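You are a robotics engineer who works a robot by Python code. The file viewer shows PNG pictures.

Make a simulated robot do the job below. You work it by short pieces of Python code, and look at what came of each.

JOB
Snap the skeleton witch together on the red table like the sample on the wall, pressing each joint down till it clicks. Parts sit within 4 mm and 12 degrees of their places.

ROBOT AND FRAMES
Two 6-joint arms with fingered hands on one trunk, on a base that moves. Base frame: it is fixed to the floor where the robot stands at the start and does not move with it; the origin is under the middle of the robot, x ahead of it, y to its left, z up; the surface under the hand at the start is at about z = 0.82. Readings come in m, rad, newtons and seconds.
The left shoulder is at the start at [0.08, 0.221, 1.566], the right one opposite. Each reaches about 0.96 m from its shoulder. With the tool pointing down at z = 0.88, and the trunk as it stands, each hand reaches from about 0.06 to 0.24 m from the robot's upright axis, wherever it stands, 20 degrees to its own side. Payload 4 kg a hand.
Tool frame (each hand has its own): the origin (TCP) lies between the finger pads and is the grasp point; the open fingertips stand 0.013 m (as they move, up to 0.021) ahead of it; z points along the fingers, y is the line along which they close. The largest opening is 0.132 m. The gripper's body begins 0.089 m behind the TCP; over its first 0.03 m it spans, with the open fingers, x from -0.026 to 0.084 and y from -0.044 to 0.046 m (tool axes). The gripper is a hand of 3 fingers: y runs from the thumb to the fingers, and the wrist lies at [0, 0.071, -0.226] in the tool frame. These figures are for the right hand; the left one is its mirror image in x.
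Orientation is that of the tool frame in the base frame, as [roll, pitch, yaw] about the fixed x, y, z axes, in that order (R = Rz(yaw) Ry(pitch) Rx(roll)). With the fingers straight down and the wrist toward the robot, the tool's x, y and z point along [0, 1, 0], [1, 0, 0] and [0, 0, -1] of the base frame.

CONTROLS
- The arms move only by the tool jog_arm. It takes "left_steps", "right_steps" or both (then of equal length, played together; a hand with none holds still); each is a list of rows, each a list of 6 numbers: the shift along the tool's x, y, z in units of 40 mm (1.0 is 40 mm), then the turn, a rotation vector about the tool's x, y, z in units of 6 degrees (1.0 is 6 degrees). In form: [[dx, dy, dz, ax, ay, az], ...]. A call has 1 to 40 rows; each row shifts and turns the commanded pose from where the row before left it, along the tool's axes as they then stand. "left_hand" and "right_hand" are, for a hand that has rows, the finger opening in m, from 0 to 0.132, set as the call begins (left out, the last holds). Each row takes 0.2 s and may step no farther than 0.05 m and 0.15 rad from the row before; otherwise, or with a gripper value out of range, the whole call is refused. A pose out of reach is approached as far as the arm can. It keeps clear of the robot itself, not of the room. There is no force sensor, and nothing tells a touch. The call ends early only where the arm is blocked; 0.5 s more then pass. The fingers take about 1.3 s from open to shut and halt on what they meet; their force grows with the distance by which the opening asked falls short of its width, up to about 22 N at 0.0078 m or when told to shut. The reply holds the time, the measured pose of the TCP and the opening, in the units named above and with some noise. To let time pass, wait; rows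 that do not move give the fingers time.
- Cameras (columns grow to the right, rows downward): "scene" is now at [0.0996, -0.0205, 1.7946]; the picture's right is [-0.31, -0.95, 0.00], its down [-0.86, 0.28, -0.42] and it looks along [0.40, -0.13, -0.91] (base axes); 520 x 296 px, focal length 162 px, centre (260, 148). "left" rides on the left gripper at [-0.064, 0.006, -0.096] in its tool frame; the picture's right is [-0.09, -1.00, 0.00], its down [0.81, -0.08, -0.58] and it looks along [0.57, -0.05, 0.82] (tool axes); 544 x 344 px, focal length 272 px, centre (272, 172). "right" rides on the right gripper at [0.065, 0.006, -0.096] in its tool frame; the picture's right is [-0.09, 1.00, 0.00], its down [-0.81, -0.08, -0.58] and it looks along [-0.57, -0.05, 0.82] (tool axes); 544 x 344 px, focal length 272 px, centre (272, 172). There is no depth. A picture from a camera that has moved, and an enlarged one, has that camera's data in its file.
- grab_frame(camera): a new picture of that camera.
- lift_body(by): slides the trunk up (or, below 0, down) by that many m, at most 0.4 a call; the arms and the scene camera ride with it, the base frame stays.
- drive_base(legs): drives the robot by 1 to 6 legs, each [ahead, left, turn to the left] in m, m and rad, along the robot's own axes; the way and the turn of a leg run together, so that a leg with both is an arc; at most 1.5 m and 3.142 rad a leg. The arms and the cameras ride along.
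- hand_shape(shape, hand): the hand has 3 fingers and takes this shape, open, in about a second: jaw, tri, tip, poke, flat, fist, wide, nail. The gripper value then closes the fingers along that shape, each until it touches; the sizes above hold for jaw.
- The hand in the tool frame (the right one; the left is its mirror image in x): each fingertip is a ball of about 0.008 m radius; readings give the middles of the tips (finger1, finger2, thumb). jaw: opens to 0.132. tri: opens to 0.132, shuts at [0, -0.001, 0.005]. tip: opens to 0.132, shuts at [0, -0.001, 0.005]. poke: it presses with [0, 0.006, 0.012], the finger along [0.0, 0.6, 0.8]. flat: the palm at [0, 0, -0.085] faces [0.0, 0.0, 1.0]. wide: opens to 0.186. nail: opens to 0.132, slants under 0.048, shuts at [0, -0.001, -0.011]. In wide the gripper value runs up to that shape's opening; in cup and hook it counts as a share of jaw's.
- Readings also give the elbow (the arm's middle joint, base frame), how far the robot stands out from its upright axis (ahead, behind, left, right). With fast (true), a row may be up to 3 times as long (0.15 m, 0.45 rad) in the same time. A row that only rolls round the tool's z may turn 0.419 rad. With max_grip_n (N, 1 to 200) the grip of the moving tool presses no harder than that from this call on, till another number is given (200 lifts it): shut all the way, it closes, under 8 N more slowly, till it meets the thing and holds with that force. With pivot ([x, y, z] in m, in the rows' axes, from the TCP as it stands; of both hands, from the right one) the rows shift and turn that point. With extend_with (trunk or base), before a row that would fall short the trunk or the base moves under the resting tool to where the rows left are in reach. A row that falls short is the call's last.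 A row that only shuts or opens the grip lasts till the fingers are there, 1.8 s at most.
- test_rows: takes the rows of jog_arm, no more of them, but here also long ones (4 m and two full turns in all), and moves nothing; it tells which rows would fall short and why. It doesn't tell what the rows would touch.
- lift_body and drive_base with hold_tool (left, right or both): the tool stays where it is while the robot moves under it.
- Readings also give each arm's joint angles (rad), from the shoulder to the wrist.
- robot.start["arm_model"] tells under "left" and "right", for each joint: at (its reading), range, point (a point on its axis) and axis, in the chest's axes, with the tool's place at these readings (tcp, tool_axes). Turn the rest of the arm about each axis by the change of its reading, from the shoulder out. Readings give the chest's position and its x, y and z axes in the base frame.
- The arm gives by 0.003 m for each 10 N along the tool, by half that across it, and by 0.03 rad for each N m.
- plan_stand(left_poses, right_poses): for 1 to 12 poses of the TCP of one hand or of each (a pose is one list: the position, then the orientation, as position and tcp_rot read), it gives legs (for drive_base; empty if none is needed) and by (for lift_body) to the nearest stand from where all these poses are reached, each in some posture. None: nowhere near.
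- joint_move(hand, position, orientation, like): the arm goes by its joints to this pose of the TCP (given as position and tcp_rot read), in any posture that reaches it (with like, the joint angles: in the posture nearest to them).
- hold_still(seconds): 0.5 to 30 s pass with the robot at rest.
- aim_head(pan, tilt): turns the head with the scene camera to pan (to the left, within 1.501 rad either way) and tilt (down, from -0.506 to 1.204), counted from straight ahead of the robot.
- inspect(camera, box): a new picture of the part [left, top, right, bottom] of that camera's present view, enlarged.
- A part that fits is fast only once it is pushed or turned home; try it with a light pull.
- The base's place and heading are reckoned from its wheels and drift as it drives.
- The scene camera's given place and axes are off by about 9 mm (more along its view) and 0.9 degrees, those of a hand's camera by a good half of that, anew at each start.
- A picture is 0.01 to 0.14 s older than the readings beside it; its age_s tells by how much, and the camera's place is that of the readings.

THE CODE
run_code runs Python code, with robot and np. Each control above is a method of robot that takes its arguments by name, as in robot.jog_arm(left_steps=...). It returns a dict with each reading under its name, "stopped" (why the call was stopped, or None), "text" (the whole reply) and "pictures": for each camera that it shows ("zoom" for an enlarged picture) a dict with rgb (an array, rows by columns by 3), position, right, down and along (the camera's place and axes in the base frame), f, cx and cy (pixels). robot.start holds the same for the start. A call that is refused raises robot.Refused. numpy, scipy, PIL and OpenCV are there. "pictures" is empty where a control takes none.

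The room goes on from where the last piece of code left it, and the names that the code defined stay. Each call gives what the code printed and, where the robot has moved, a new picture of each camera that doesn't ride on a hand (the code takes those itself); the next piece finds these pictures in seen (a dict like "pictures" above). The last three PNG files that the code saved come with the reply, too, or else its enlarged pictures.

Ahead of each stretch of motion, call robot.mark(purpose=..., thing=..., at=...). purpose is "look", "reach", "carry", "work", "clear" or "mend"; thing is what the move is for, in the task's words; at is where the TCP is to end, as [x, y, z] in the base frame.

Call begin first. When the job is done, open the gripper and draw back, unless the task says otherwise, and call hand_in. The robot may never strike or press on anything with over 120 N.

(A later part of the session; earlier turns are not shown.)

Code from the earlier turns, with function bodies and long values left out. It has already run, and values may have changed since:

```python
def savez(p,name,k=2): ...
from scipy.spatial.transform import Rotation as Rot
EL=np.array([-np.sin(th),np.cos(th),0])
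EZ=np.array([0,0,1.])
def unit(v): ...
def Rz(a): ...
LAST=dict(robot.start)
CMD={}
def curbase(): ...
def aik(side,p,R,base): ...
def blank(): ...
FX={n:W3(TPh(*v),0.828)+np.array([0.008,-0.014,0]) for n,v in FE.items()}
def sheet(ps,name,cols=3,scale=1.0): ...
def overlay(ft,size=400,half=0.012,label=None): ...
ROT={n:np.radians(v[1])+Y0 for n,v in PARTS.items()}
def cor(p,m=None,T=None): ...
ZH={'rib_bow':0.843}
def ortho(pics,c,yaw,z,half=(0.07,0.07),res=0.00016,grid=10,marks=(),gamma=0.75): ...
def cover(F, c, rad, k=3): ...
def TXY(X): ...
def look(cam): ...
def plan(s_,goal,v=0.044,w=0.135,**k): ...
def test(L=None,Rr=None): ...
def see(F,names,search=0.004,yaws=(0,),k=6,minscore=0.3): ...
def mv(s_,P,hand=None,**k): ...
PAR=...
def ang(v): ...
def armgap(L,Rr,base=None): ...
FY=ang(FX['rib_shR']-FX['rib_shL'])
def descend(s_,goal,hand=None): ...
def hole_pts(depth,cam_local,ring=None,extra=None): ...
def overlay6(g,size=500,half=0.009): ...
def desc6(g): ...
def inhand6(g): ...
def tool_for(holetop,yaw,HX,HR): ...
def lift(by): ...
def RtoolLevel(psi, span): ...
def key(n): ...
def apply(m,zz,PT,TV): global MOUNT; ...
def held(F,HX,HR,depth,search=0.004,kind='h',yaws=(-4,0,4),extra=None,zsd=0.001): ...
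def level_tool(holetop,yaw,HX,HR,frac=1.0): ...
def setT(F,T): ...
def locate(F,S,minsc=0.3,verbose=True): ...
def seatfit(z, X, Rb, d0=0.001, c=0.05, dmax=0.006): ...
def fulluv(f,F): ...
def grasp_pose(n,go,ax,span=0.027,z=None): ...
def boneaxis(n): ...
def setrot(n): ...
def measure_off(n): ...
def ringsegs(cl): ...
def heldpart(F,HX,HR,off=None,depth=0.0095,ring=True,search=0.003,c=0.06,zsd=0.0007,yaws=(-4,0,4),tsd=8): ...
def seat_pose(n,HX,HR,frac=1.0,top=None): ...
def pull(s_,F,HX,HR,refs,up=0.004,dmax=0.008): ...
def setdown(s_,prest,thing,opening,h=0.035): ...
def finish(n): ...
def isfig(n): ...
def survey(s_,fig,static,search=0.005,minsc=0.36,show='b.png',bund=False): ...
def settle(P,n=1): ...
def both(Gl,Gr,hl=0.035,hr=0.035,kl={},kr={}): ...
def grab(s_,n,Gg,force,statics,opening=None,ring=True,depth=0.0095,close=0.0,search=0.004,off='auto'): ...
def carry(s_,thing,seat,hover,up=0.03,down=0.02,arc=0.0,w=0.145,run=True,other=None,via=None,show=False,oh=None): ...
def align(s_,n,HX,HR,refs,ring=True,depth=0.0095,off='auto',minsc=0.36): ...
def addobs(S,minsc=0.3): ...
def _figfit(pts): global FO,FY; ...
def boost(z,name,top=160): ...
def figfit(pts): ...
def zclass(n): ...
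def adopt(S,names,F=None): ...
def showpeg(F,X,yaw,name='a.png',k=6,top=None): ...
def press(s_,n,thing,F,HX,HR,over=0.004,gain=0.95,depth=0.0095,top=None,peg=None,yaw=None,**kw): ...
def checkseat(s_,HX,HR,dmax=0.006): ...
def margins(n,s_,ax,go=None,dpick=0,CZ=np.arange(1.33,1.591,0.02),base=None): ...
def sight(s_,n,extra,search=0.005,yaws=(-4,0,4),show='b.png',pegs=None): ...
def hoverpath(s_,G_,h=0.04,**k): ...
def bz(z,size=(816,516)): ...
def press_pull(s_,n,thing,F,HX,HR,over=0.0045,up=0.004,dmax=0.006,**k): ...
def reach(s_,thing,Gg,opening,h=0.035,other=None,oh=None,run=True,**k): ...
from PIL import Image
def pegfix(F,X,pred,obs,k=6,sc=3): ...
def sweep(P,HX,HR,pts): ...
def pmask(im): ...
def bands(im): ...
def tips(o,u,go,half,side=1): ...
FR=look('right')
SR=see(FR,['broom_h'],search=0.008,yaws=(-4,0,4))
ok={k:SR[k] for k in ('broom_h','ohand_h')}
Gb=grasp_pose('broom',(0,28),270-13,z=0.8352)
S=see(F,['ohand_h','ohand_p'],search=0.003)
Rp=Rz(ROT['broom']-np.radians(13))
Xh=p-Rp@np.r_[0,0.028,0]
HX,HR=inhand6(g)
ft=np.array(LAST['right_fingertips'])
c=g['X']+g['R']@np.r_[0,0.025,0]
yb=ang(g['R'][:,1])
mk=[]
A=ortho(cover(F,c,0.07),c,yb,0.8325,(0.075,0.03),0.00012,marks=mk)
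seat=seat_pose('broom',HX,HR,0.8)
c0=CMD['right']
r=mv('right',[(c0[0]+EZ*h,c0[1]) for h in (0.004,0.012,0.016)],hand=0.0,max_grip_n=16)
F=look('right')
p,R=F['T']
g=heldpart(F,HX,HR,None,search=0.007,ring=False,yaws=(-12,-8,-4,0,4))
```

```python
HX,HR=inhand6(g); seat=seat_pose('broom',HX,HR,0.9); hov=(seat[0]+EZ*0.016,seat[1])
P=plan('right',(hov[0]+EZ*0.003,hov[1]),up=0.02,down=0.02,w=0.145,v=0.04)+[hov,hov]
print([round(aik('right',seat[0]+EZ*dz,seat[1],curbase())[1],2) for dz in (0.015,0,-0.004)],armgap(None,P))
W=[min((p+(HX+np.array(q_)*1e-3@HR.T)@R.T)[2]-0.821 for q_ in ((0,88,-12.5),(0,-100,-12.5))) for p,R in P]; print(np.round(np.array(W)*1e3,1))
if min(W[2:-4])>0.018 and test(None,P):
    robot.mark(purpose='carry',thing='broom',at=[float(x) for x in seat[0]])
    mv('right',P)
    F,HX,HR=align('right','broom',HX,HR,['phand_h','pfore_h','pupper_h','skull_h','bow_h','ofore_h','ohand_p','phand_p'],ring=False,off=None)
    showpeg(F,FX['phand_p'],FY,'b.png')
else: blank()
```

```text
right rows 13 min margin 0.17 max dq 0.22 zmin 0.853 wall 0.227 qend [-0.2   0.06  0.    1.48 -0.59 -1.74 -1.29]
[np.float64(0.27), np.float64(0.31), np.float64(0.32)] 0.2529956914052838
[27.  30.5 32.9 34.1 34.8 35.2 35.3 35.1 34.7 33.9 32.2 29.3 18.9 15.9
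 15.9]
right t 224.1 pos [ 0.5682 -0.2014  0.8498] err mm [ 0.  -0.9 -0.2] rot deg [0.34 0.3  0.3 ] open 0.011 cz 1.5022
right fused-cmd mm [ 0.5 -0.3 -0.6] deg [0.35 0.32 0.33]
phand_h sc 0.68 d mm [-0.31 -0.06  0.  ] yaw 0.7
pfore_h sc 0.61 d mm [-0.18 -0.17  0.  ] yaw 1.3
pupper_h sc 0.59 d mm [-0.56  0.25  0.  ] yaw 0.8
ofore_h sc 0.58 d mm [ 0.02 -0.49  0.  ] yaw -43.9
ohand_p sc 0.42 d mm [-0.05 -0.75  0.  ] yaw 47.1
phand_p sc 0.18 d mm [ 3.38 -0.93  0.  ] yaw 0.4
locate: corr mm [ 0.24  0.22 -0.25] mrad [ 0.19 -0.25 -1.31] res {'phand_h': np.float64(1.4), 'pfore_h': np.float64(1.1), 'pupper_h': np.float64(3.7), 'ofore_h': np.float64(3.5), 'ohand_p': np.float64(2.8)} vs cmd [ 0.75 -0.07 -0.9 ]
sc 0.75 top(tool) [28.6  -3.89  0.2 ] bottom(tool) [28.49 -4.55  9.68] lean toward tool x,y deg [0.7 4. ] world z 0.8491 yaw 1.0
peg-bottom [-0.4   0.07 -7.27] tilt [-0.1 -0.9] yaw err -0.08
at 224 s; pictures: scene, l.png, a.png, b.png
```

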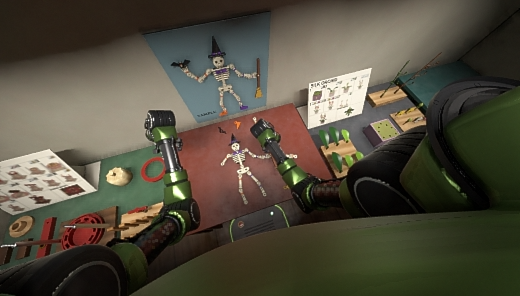

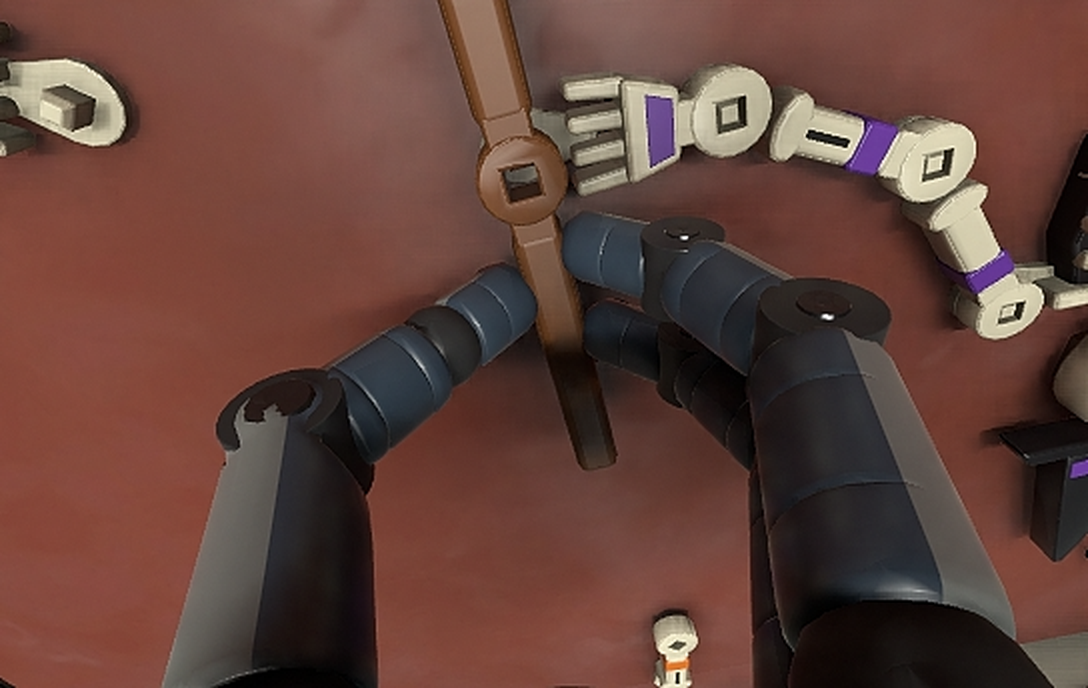

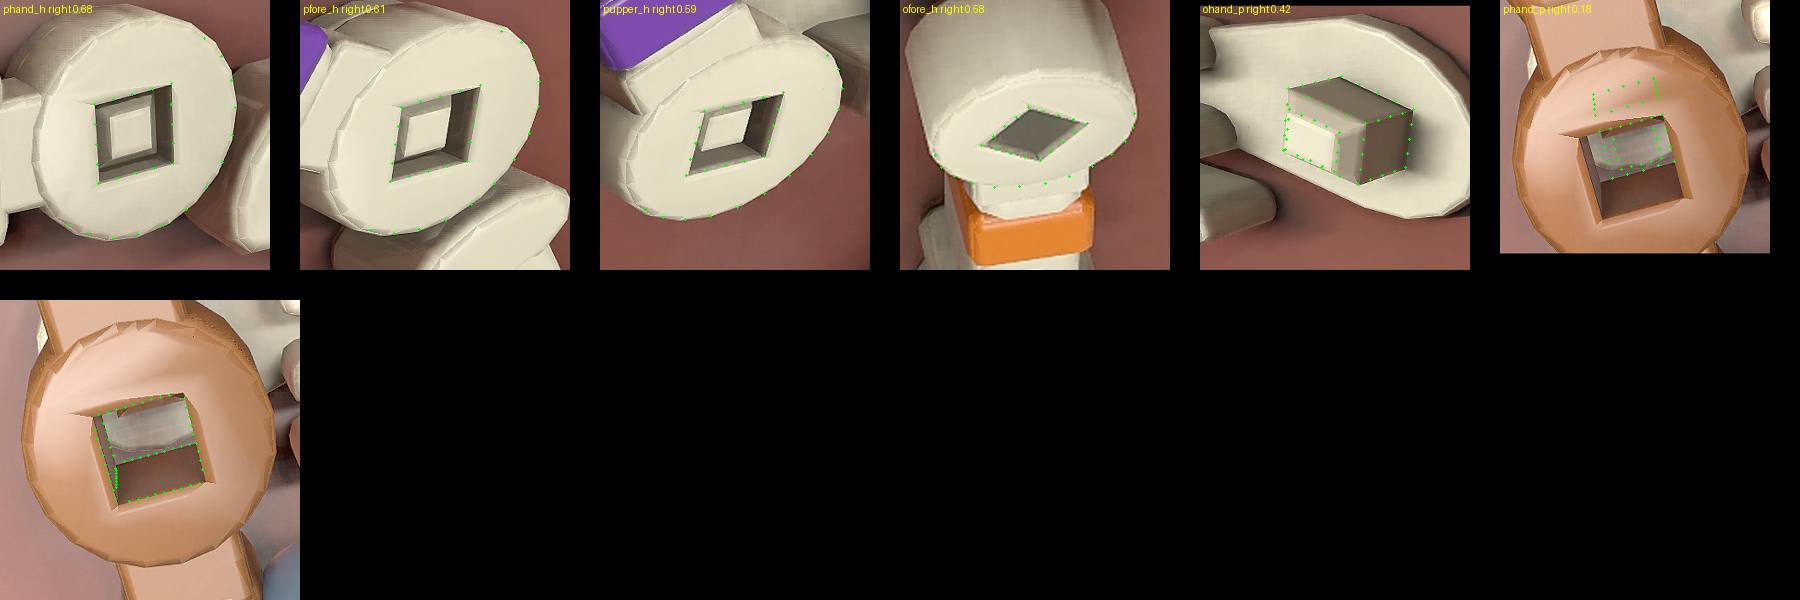

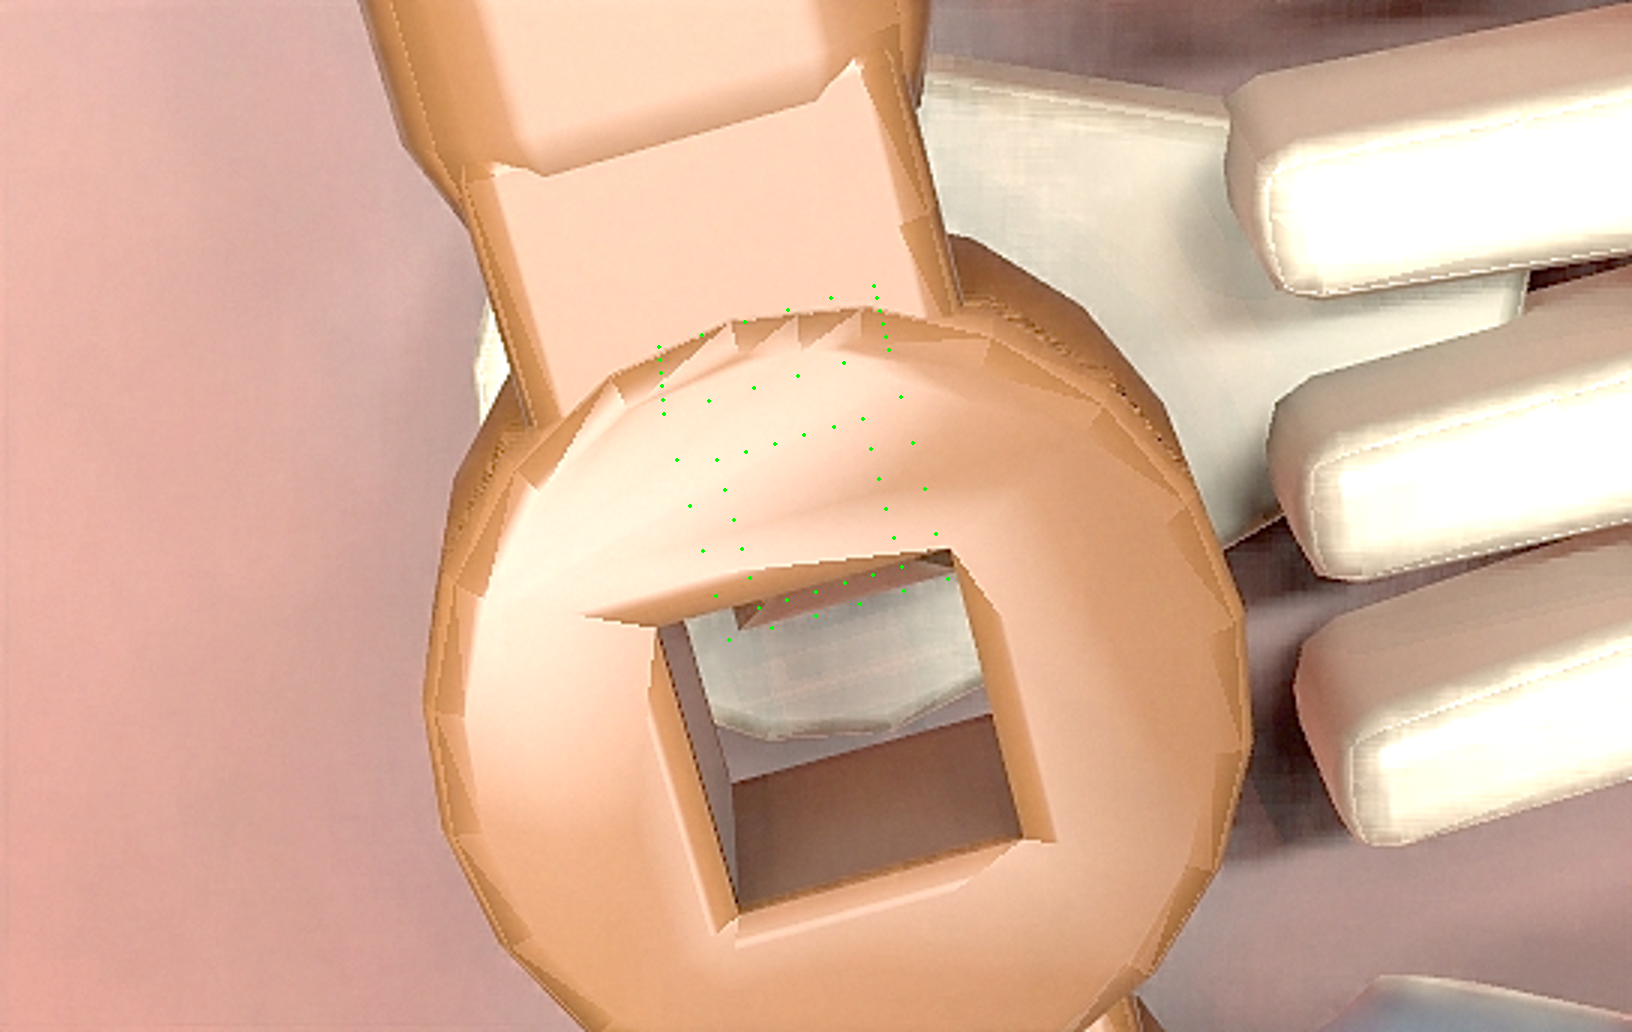

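```python
p,R=F['T']; ft=np.array(LAST['right_fingertips']); c=FX['phand_p'].copy()
mk=[(*(Rz(FY).T@(p+R@t-c))[:2]*1e3,8) for t in ft]; print(np.round(mk,1))
mk2=[(-13.5,40.5-12.4,8),(-13.5,40.5+12.4,8),(13.5,40.5,8)]
sheet([ortho(cover(F,c,0.06),c,FY,0.832,(0.06,0.06),0.00014,marks=mk+mk2)],'a.png',1)
print(TXY(FX['ohand_p']),TXY(FX['ohand_h']),TXY(p))
```

```text
[[-11.8  18.5   8. ]
 [-11.8  43.4   8. ]
 [ 12.4  27.1   8. ]]
[0.13131549 0.54000808] [0.17384394 0.51807317] [0.0417378  0.60179478]
at 224 s; pictures: a.png
```

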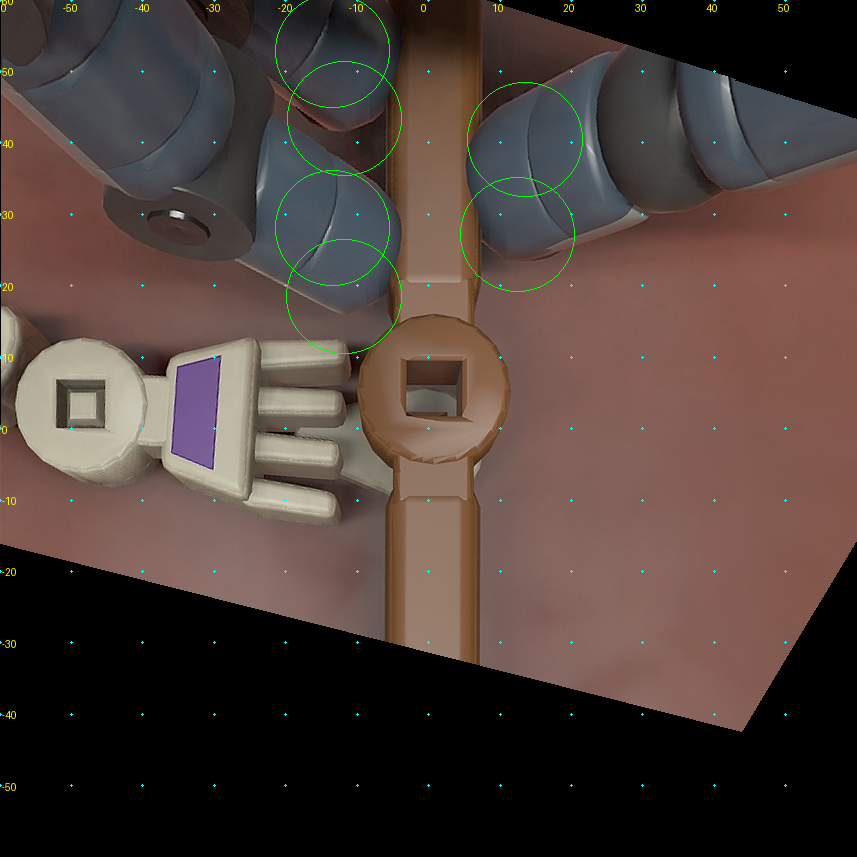

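```python
c0=CMD['right']; dx=-EL*0.028; pd=c0[0]+dx; pd[2]=0.8357
robot.mark(purpose='mend',thing='broom',at=[float(x) for x in pd])
mv('right',[(c0[0]+dx*0.35+EZ*0.0005,c0[1]),(c0[0]+dx*0.85,c0[1]),(c0[0]+dx-EZ*0.007,c0[1]),(pd,c0[1])])
F=look('right'); p,R=F['T']; Xh=p+R@HX; FX['broom_h']=np.r_[Xh[:2],ZH['ring']]; ROT['broom']=ang((R@HR)[:,0]); err=p-pd; print(np.round(err*1e3,1))
Gb=grasp_pose('broom',(0,38),270,z=0.8364); Gc=(Gb[0]-err*[1,1,0],Gb[1]); print(np.round((Gc[0]-pd)*1e3,1),aik('right',*Gc,curbase())[1])
dr=Rot.from_matrix(c0[1].T@Gc[1]).as_rotvec(); print(np.degrees(dr))
mv('right',[(pd,c0[1]),(pd+EZ*0.0007,c0[1])]+[(pd+(Gc[0]-pd)*f+EZ*0.0007*(1-f),c0[1]@Rot.from_rotvec(dr*f).as_matrix()) for f in (0.5,1,1)],hand=0.026)
r=mv('right',[CMD['right']],hand=0.0,max_grip_n=18); print(r['right_fingertips'])
F=look('right'); S=see(F,['phand_h','phand_p','pfore_h','pupper_h'],search=0.003); locate(F,S,0.38); p,R=F['T']; print('TCP z %.4f'%p[2]); savez(F,'l.png')
g=heldpart(F,R.T@(FX['broom_h']-p),R.T@Rz(ROT['broom']),None,search=0.005,ring=False); sheet([overlay6(g,400,0.011)]+[overlay(f,300) for f in S.values()],'a.png',6); HX,HR=inhand6(g)
```

```text
right t 225.3 pos [ 0.5605 -0.2274  0.838 ] err mm [-0.2  0.1  2.3] rot deg [-0.04  0.28 -0.15] open 0.011 cz 1.5022
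right fused-cmd mm [-1.2  0.5  1. ] deg [-0.06  0.29 -0.12]
[-1.2  0.5  1. ]
[ 8.9 -2.   0.7] 0.42223599689219093
[ 1.92946622 -0.02514894 -8.31995667]
right t 227.4 pos [ 0.5693 -0.2287  0.8351] err mm [-0.3  0.7 -1.3] rot deg [ 0.03  0.47 -0.2 ] open 0.0264 cz 1.5022
right t 228.9 pos [ 0.5694 -0.2288  0.8349] err mm [-0.2  0.6 -1.5] rot deg [ 0.03  0.47 -0.2 ] open 0.009 cz 1.5021
[[0.0119, 0.0103, 0.0054], [-0.0119, 0.0114, 0.0045], [0.0001, -0.0119, 0.0033]]
right fused-cmd mm [-0.1  0.6 -1.8] deg [ 0.04  0.45 -0.2 ]
phand_h sc 0.66 d mm [0.24 0.14 0.  ] yaw 0.7
phand_p sc 0.43 d mm [0.2 0.5 0. ] yaw 0.9
locate: corr mm [-0.43 -0.56  0.64] mrad [0.05 0.02 0.32] res {'phand_h': np.float64(0.8), 'phand_p': np.float64(0.8)} vs cmd [-0.5   0.   -1.18]
TCP z 0.8352
sc 0.72 top(tool) [38.23  0.45  1.23] bottom(tool) [38.18  0.31 10.73] lean toward tool x,y deg [0.3 0.8] world z 0.8343 yaw 0.5
at 229 s; pictures: scene, l.png
```

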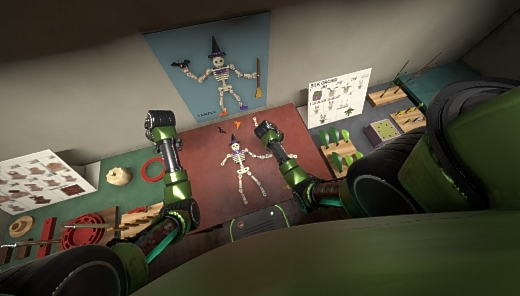

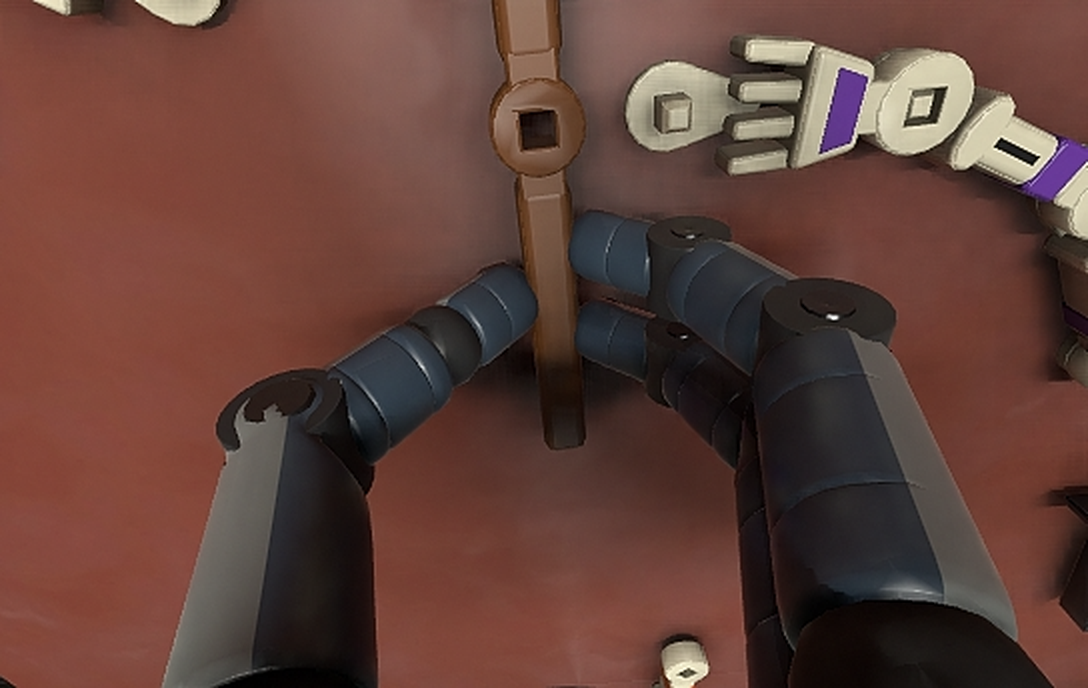

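```python
seat=seat_pose('broom',HX,HR,1.0); hov=(seat[0]+EZ*0.0155,seat[1]); c0=CMD['right']
robot.mark(purpose='carry',thing='broom',at=[float(x) for x in seat[0]])
dr=Rot.from_matrix(c0[1].T@hov[1]).as_rotvec(); d=hov[0]-c0[0]; print(np.round(d*1e3,1),np.degrees(dr))
P=[(c0[0]+d*[f,f,0]+EZ*h,c0[1]@Rot.from_rotvec(dr*f).as_matrix()) for f,h in ((0,0.005),(0.05,0.013),(0.35,0.018),(0.8,0.018),(1,d[2]),(1,d[2]))]
mv('right',P)
F,HX,HR=align('right','broom',HX,HR,['phand_h','pfore_h','pupper_h','phand_p'],ring=False,off=None)
showpeg(F,FX['phand_p'],FY,'b.png')
```

```text
[ 8.  26.7 13.6] [ 1.9144234   0.2898737  -0.42187724]
right t 230.4 pos [ 0.5781 -0.2028  0.8492] err mm [ 0.5 -0.1 -0.8] rot deg [ 0.2   0.14 -0.  ] open 0.0087 cz 1.5022
right fused-cmd mm [ 0.3  0.1 -1.5] deg [ 0.14  0.14 -0.01]
phand_h sc 0.68 d mm [-0.14 -0.13  0.  ] yaw 0.7
pfore_h sc 0.60 d mm [-0.15 -0.64  0.  ] yaw 1.0
pupper_h sc 0.58 d mm [-0.93 -0.54  0.  ] yaw 0.7
phand_p sc 0.24 d mm [3.09 0.24 0.  ] yaw 0.9
locate: corr mm [-0.23 -0.12  0.97] mrad [ 0.12  0.02 -0.07] res {'phand_h': np.float64(0.9), 'pfore_h': np.float64(2.5), 'pupper_h': np.float64(1.0)} vs cmd [ 0.07  0.03 -0.54]
sc 0.74 top(tool) [38.35  0.53  1.65] bottom(tool) [38.14  0.33 11.15] lean toward tool x,y deg [1.3 1.2] world z 0.8481 yaw 1.0
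peg-bottom [-0.09 -0.08 -6.31] tilt [-0.7  0.4] yaw err -0.14
at 230 s; pictures: scene, l.png, a.png, b.png
```

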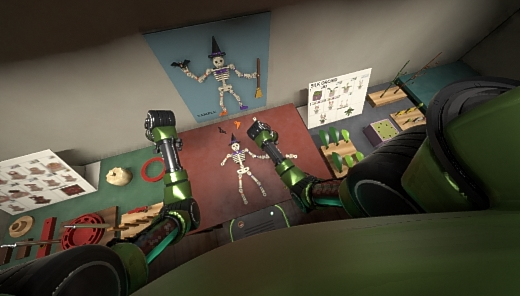

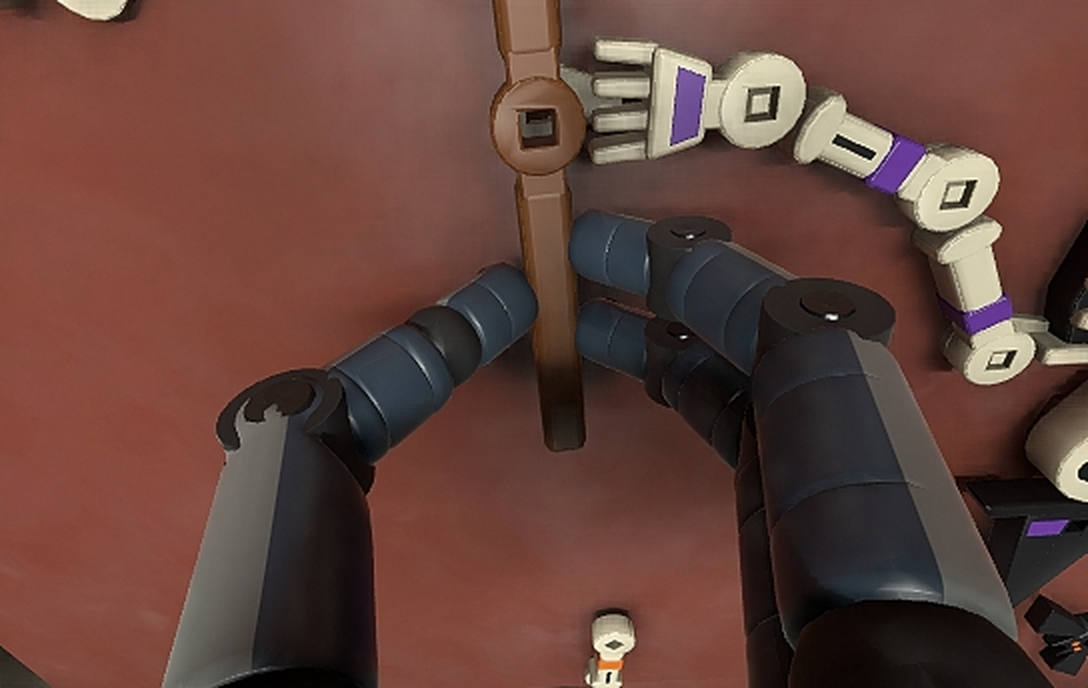

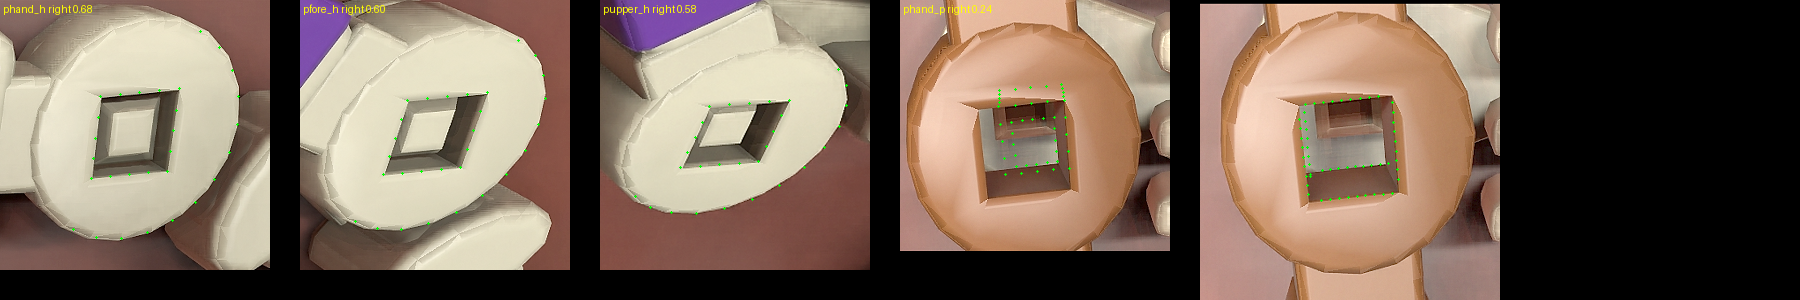

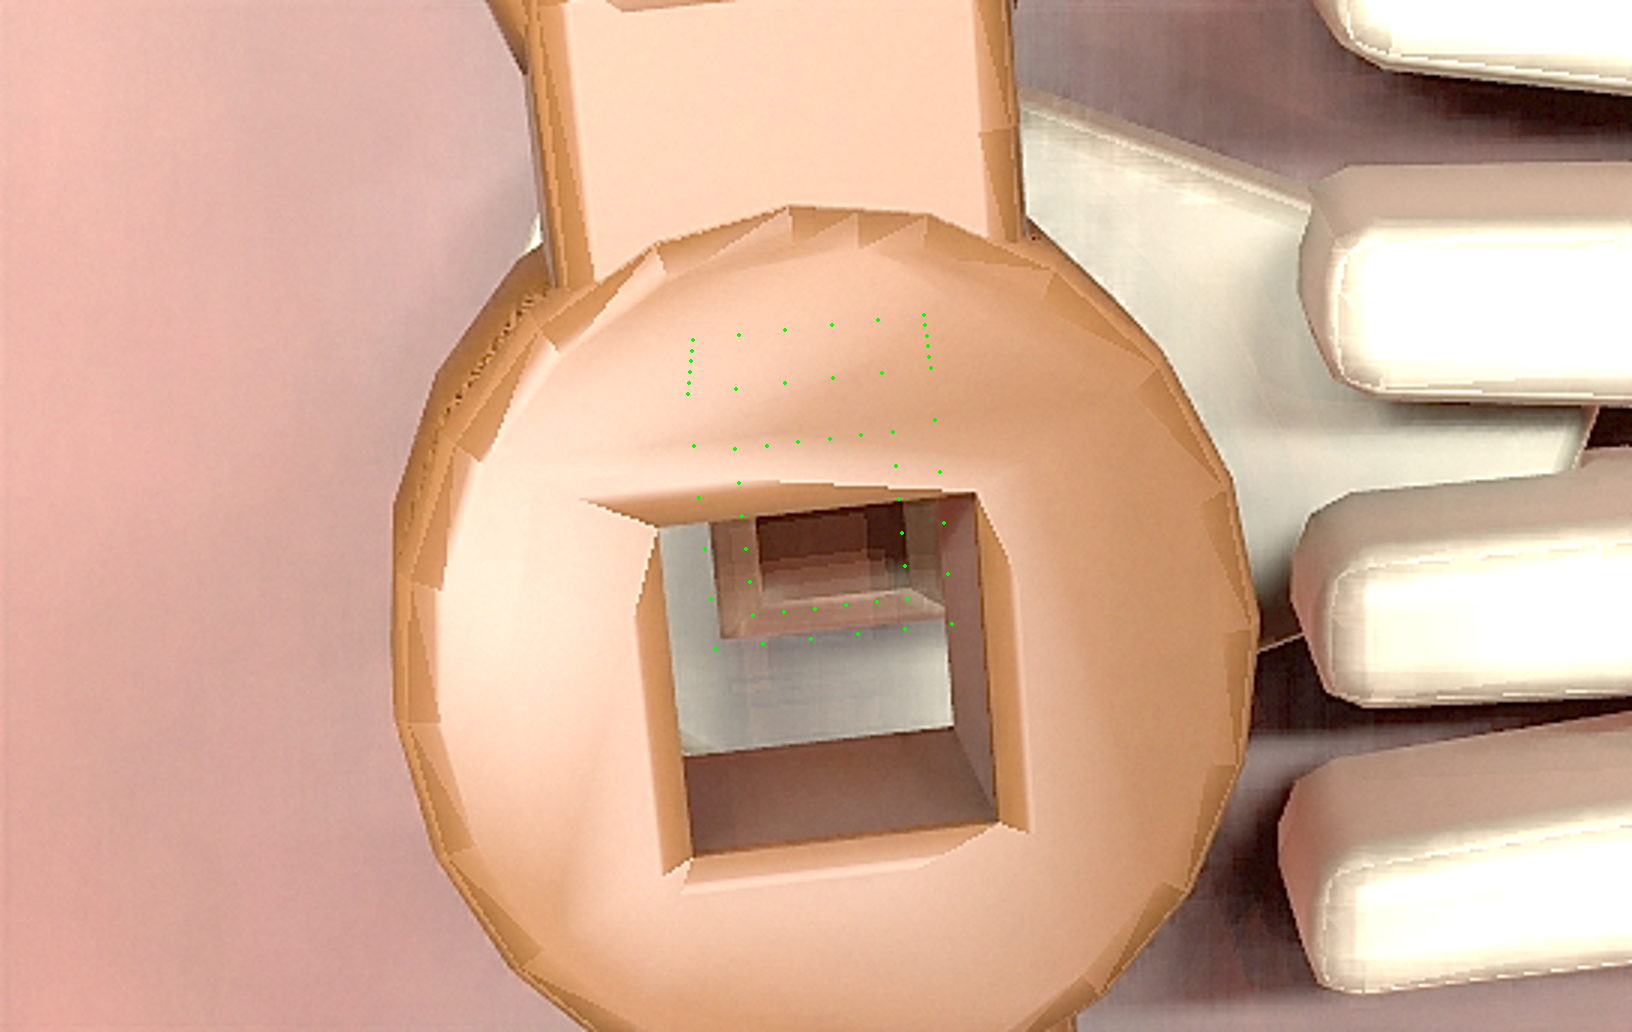

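```python
prest,cpress,x=press_pull('right','broom','broom',F,HX,HR,over=0.0055,up=0.005)
```

```text
to seat mm 14.65 gap 6.31 shift [-0.08 -0.07 -0.  ] yaw 0.0
right t 231.6 pos [ 0.5782 -0.2018  0.8364] err mm [0.7 1.  6.6] rot deg [ 0.16 -0.03 -0.  ] open 0.0086 cz 1.5021
right fused-cmd mm [-0.3  0.8  5.8] deg [ 0.22  0.03 -0.01]
seat: peg top 5.23 mm under the rim, side 0.36 mm, sc 0.47, hole sc 0.72
right t 232.6 pos [ 0.577  -0.2028  0.8401] err mm [-0.5 -0.  -0.2] rot deg [0.3  0.05 0.11] open 0.0086 cz 1.502
right fused-cmd mm [ 0.1  0.3 -1. ] deg [0.3  0.08 0.06]
rose mm 3.6
seat: peg top 4.67 mm under the rim, side 0.53 mm, sc 0.51, hole sc 0.79
at 233 s; pictures: scene, a.png
```

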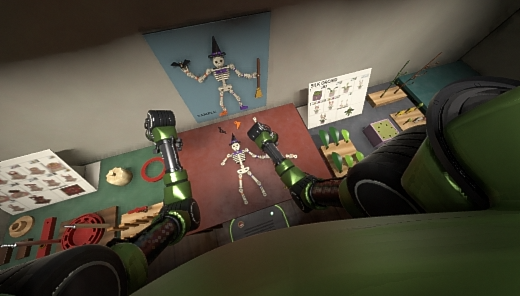

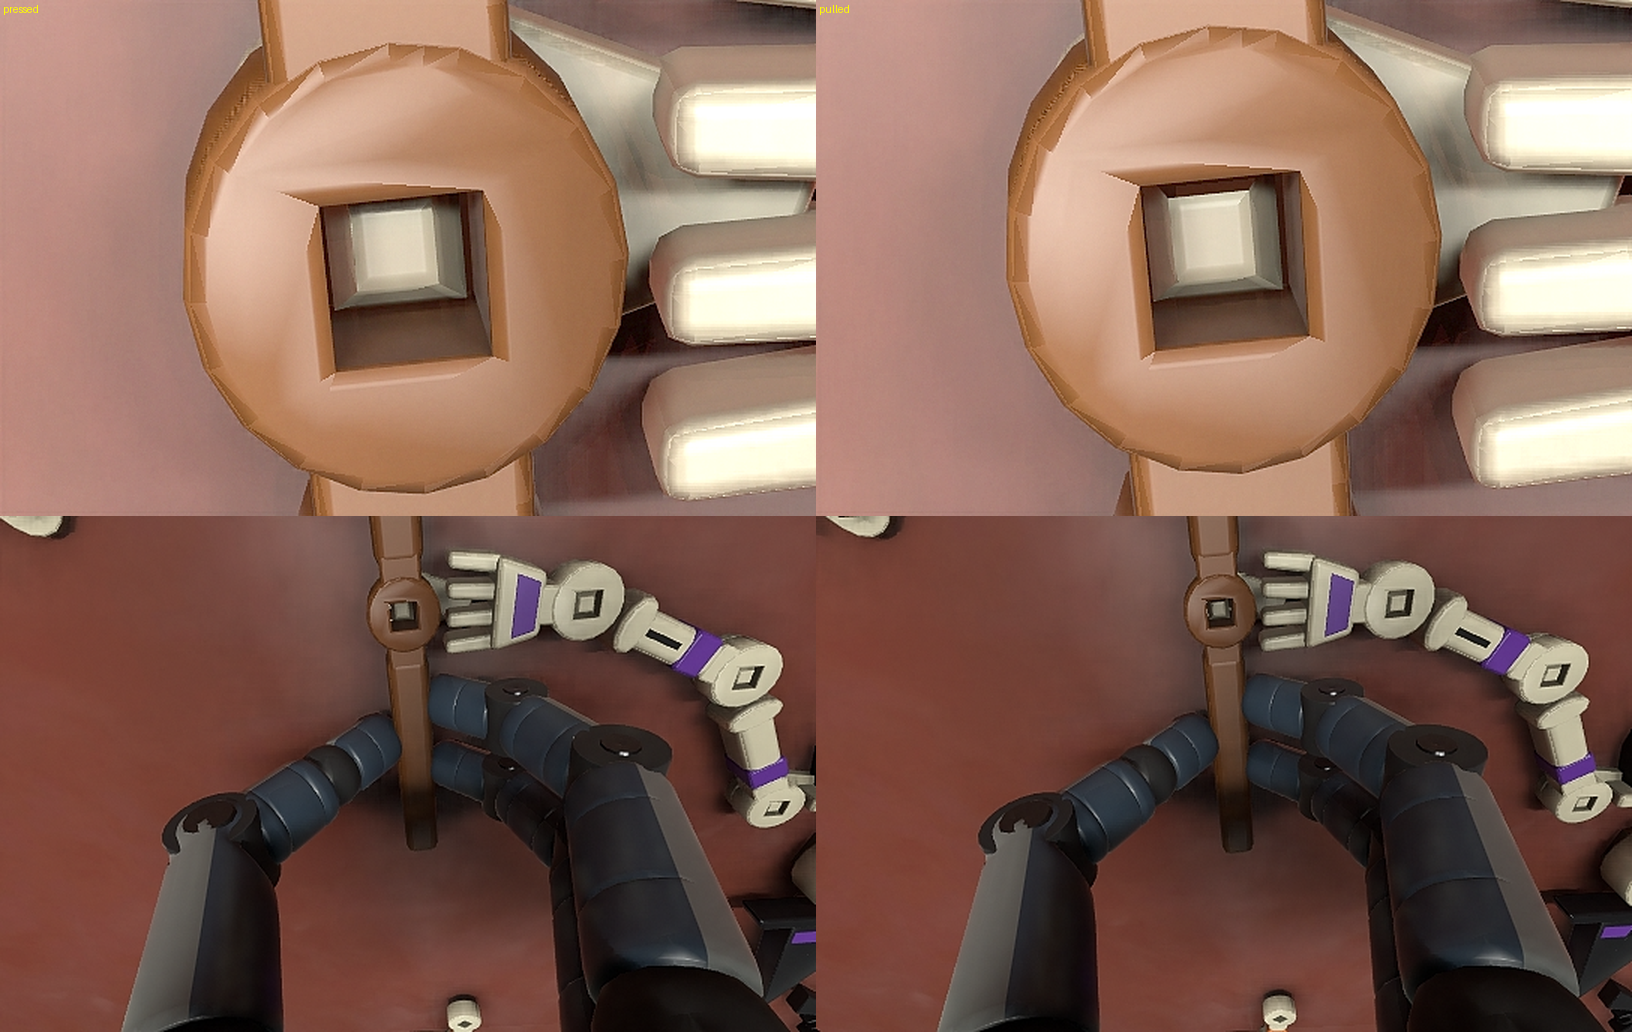

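```python
F2=look('right'); S=see(F2,['phand_h','pfore_h','pupper_h','ofore_h','ohand_p','bow_h'],search=0.005)
C=cor(F2)['position']
for n,f in S.items():
    d=f['X']-FX[n]; v=(FX[n]-C); tn=np.linalg.norm(v[:2])/-v[2]; print(n,'along view mm %.2f -> rise %.2f'%(d[:2]@unit(v[:2])*1e3,d[:2]@unit(v[:2])*1e3/tn))
acc=np.mean([robot.inspect(camera='scene',box=[200,60,287,109])['pictures']['zoom']['rgb'].astype(float) for i in range(4)],0)
im=np.clip(255*(acc/np.percentile(acc,97))**0.6,0,255).astype(np.uint8)
Image.fromarray(im).crop((220,60,400,290)).resize((1080,1380),Image.BICUBIC).save('a.png')
zs=robot.inspect(camera='scene',box=[225,125,312,174])['pictures']['zoom']['rgb']; Image.fromarray(zs).resize((1560,888),Image.BICUBIC).save('b.png')
FL=look('left'); savez(FL,'l.png')
```

```text
right fused-cmd mm [ 0.1  0.3 -1. ] deg [0.3  0.08 0.06]
phand_h sc 0.66 d mm [ 0.14 -0.09  0.  ] yaw 0.8
pfore_h sc 0.61 d mm [ 0.6  -0.03  0.  ] yaw 0.9
pupper_h sc 0.61 d mm [0.64 0.34 0.  ] yaw 1.0
ofore_h sc 0.58 d mm [ 1.86 -0.25  0.  ] yaw -44.5
phand_h along view mm 0.04 -> rise 0.09
pfore_h along view mm 0.39 -> rise 0.41
pupper_h along view mm 0.72 -> rise 0.51
ofore_h along view mm 1.87 -> rise 0.85
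left fused-cmd mm [ 0.   0.8 -0.4] deg [-0.04  0.18  0.22]
at 233 s; pictures: a.png, b.png, l.png
```

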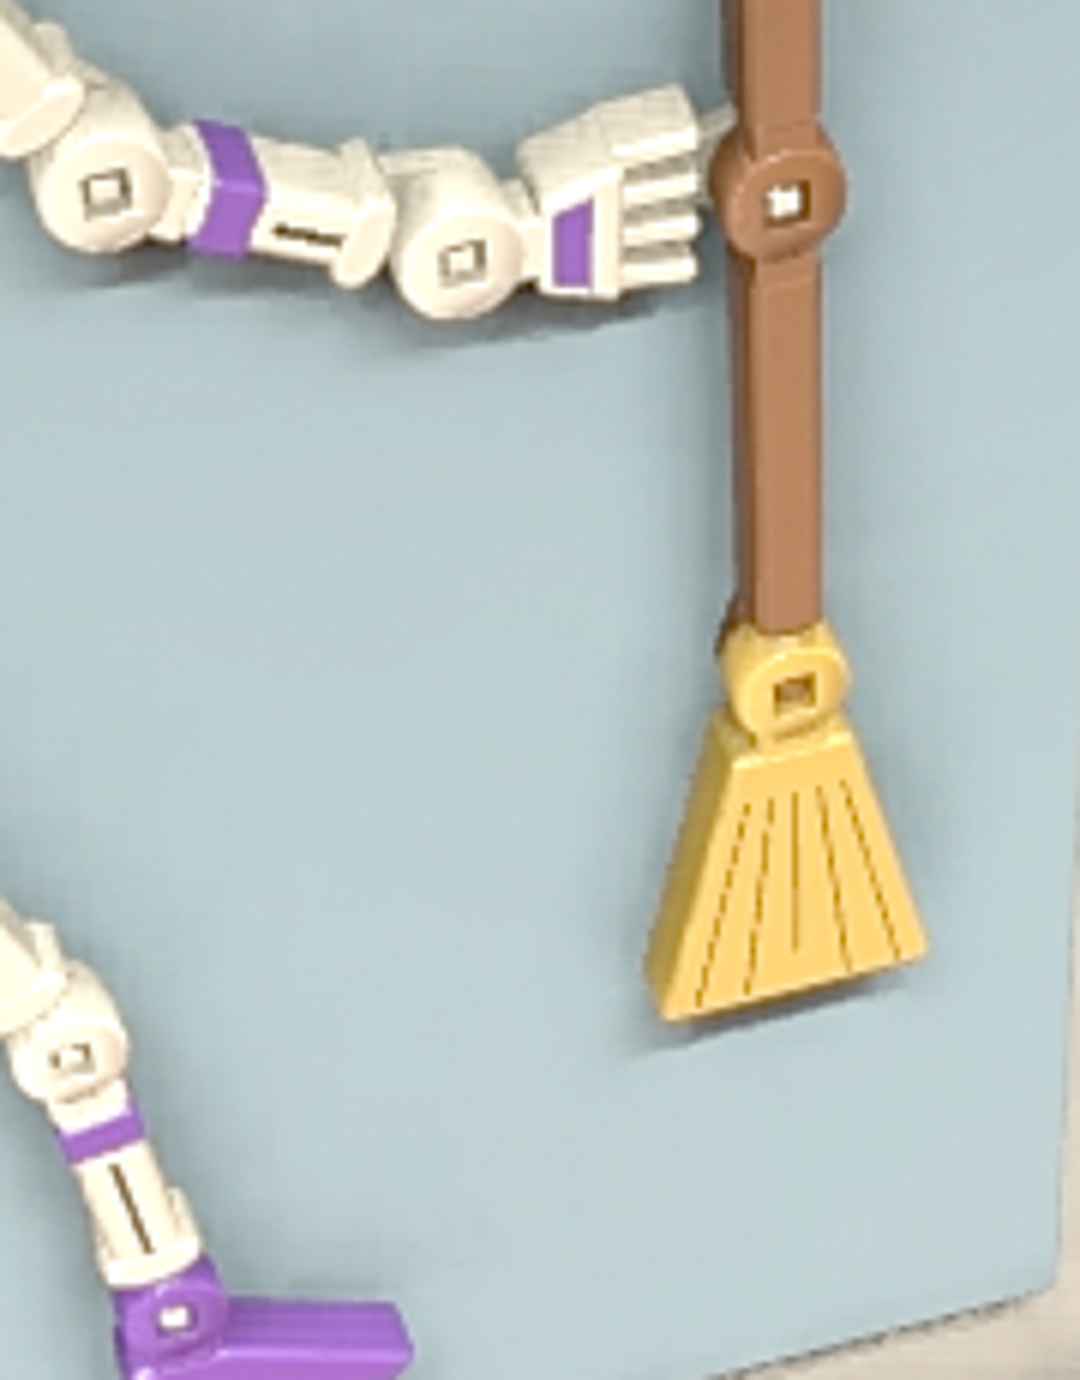

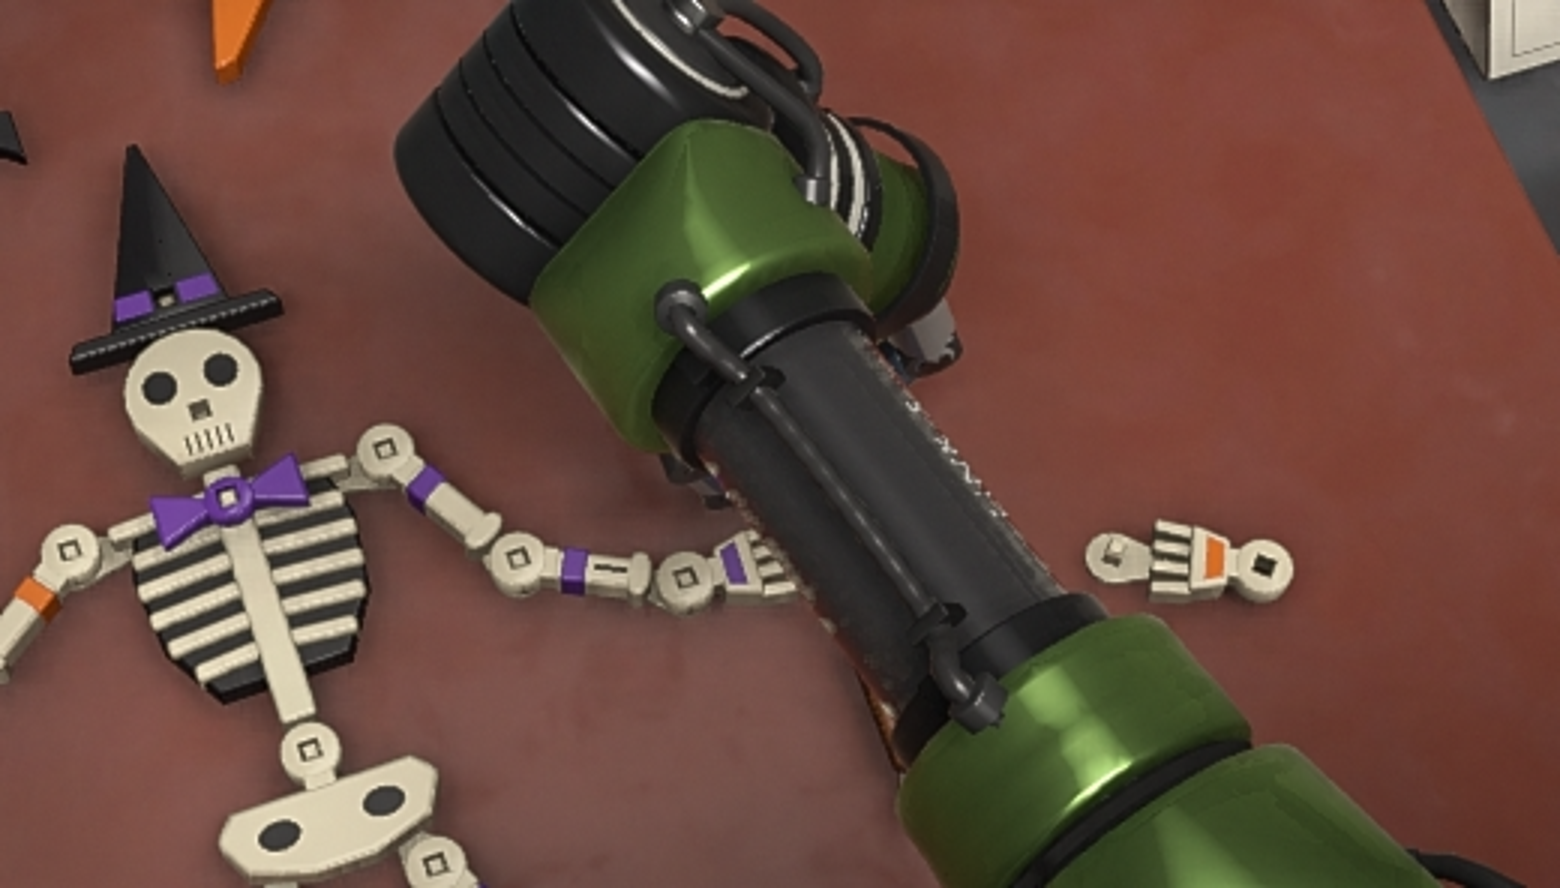

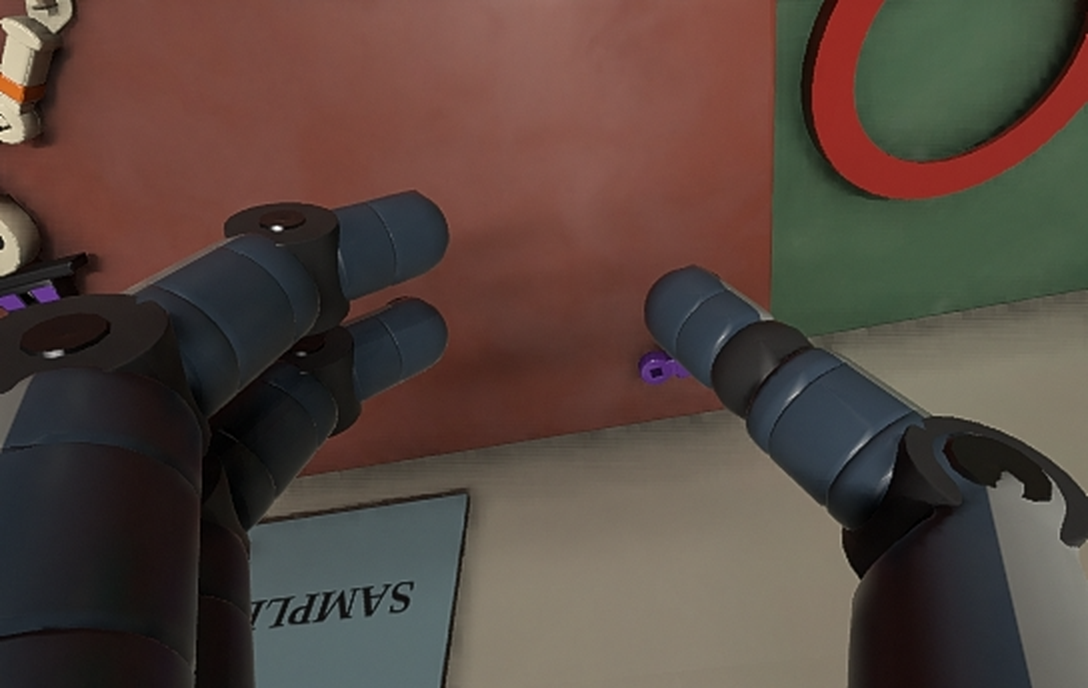

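```python
def state(s_,HX,HR,refs,ring=False,off=None):
    F=look(s_); S=see(F,refs,search=0.004); locate(F,S,0.38); g=heldpart(F,HX,HR,off,ring=ring,zsd=0.003,search=0.003)
    print('TCP z %.4f hole-peg mm'%F['T'][0][2],np.round((g['X']-FX[PAR[cur]])*1e3,2),'tilt fig',np.round(np.degrees((Rz(FY).T@g['R'])[:2,2]),1)); return F,g
cur='broom'
Fa,ga=state('right',HX,HR,['phand_h','pfore_h','pupper_h','ofore_h'])
robot.mark(purpose='work',thing='broom',at=[float(x) for x in cpress[0]])
r=mv('right',[(cpress[0]+EZ*h,cpress[1]) for h in (0.007,0.004,0.001,-0.001,-0.001)]); print(r['right_fingertips'])
Fb,gb=state('right',HX,HR,['phand_h','pfore_h','pupper_h','ofore_h'])
savez(Fb,'l.png'); sheet([overlay6(ga,600,0.011),overlay6(gb,600,0.011)],'a.png',2)
```

```text
right fused-cmd mm [ 0.1  0.3 -1. ] deg [0.3  0.08 0.06]
phand_h sc 0.66 d mm [ 0.14 -0.09  0.  ] yaw 0.8
pfore_h sc 0.61 d mm [ 0.6  -0.03  0.  ] yaw 1.0
pupper_h sc 0.61 d mm [0.64 0.34 0.  ] yaw 1.0
ofore_h sc 0.58 d mm [ 1.86 -0.25  0.  ] yaw -44.5
locate: corr mm [-0.21  0.21 -0.46] mrad [ 0.28  0.94 -0.99] res {'phand_h': np.float64(1.8), 'pfore_h': np.float64(2.2), 'pupper_h': np.float64(0.9), 'ofore_h': np.float64(1.0)} vs cmd [-0.14  0.53 -1.48]
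sc 0.89 top(tool) [38.34  0.68  0.87] bottom(tool) [38.17 -0.12 10.34] lean toward tool x,y deg [1.1 4.8] world z 0.8383 yaw -0.1
TCP z 0.8389 hole-peg mm [-0.28  0.7   6.02] tilt fig [-3.7 -0.6]
right t 233.7 pos [ 0.5781 -0.2017  0.836 ] err mm [0.6 1.1 7.2] rot deg [ 0.15 -0.09 -0.06] open 0.0091 cz 1.5018
[[0.0119, 0.0111, 0.0036], [-0.0119, 0.0114, 0.0045], [0.0001, -0.0119, 0.0033]]
right fused-cmd mm [-0.3  0.6  6.5] deg [ 0.11 -0.01  0.01]
phand_h sc 0.67 d mm [-0.88 -0.29  0.  ] yaw 0.8
pfore_h sc 0.62 d mm [-0.54 -0.26  0.  ] yaw 1.1
pupper_h sc 0.59 d mm [-0.73  0.03  0.  ] yaw 0.7
ofore_h sc 0.57 d mm [ 0.36 -0.04  0.  ] yaw -44.9
locate: corr mm [ 0.67  0.27 -0.14] mrad [ 0.38  0.96 -1.56] res {'phand_h': np.float64(1.7), 'pfore_h': np.float64(2.2), 'pupper_h': np.float64(0.7), 'ofore_h': np.float64(1.2)} vs cmd [0.38 0.89 6.34]
sc 0.70 top(tool) [37.59 -0.23  0.82] bottom(tool) [37.18 -0.57 10.3 ] lean toward tool x,y deg [2.5 2.1] world z 0.8346 yaw 0.9
TCP z 0.8352 hole-peg mm [0.76 0.04 2.29] tilt fig [-1.1 -2.1]
at 234 s; pictures: scene, l.png, a.png
```

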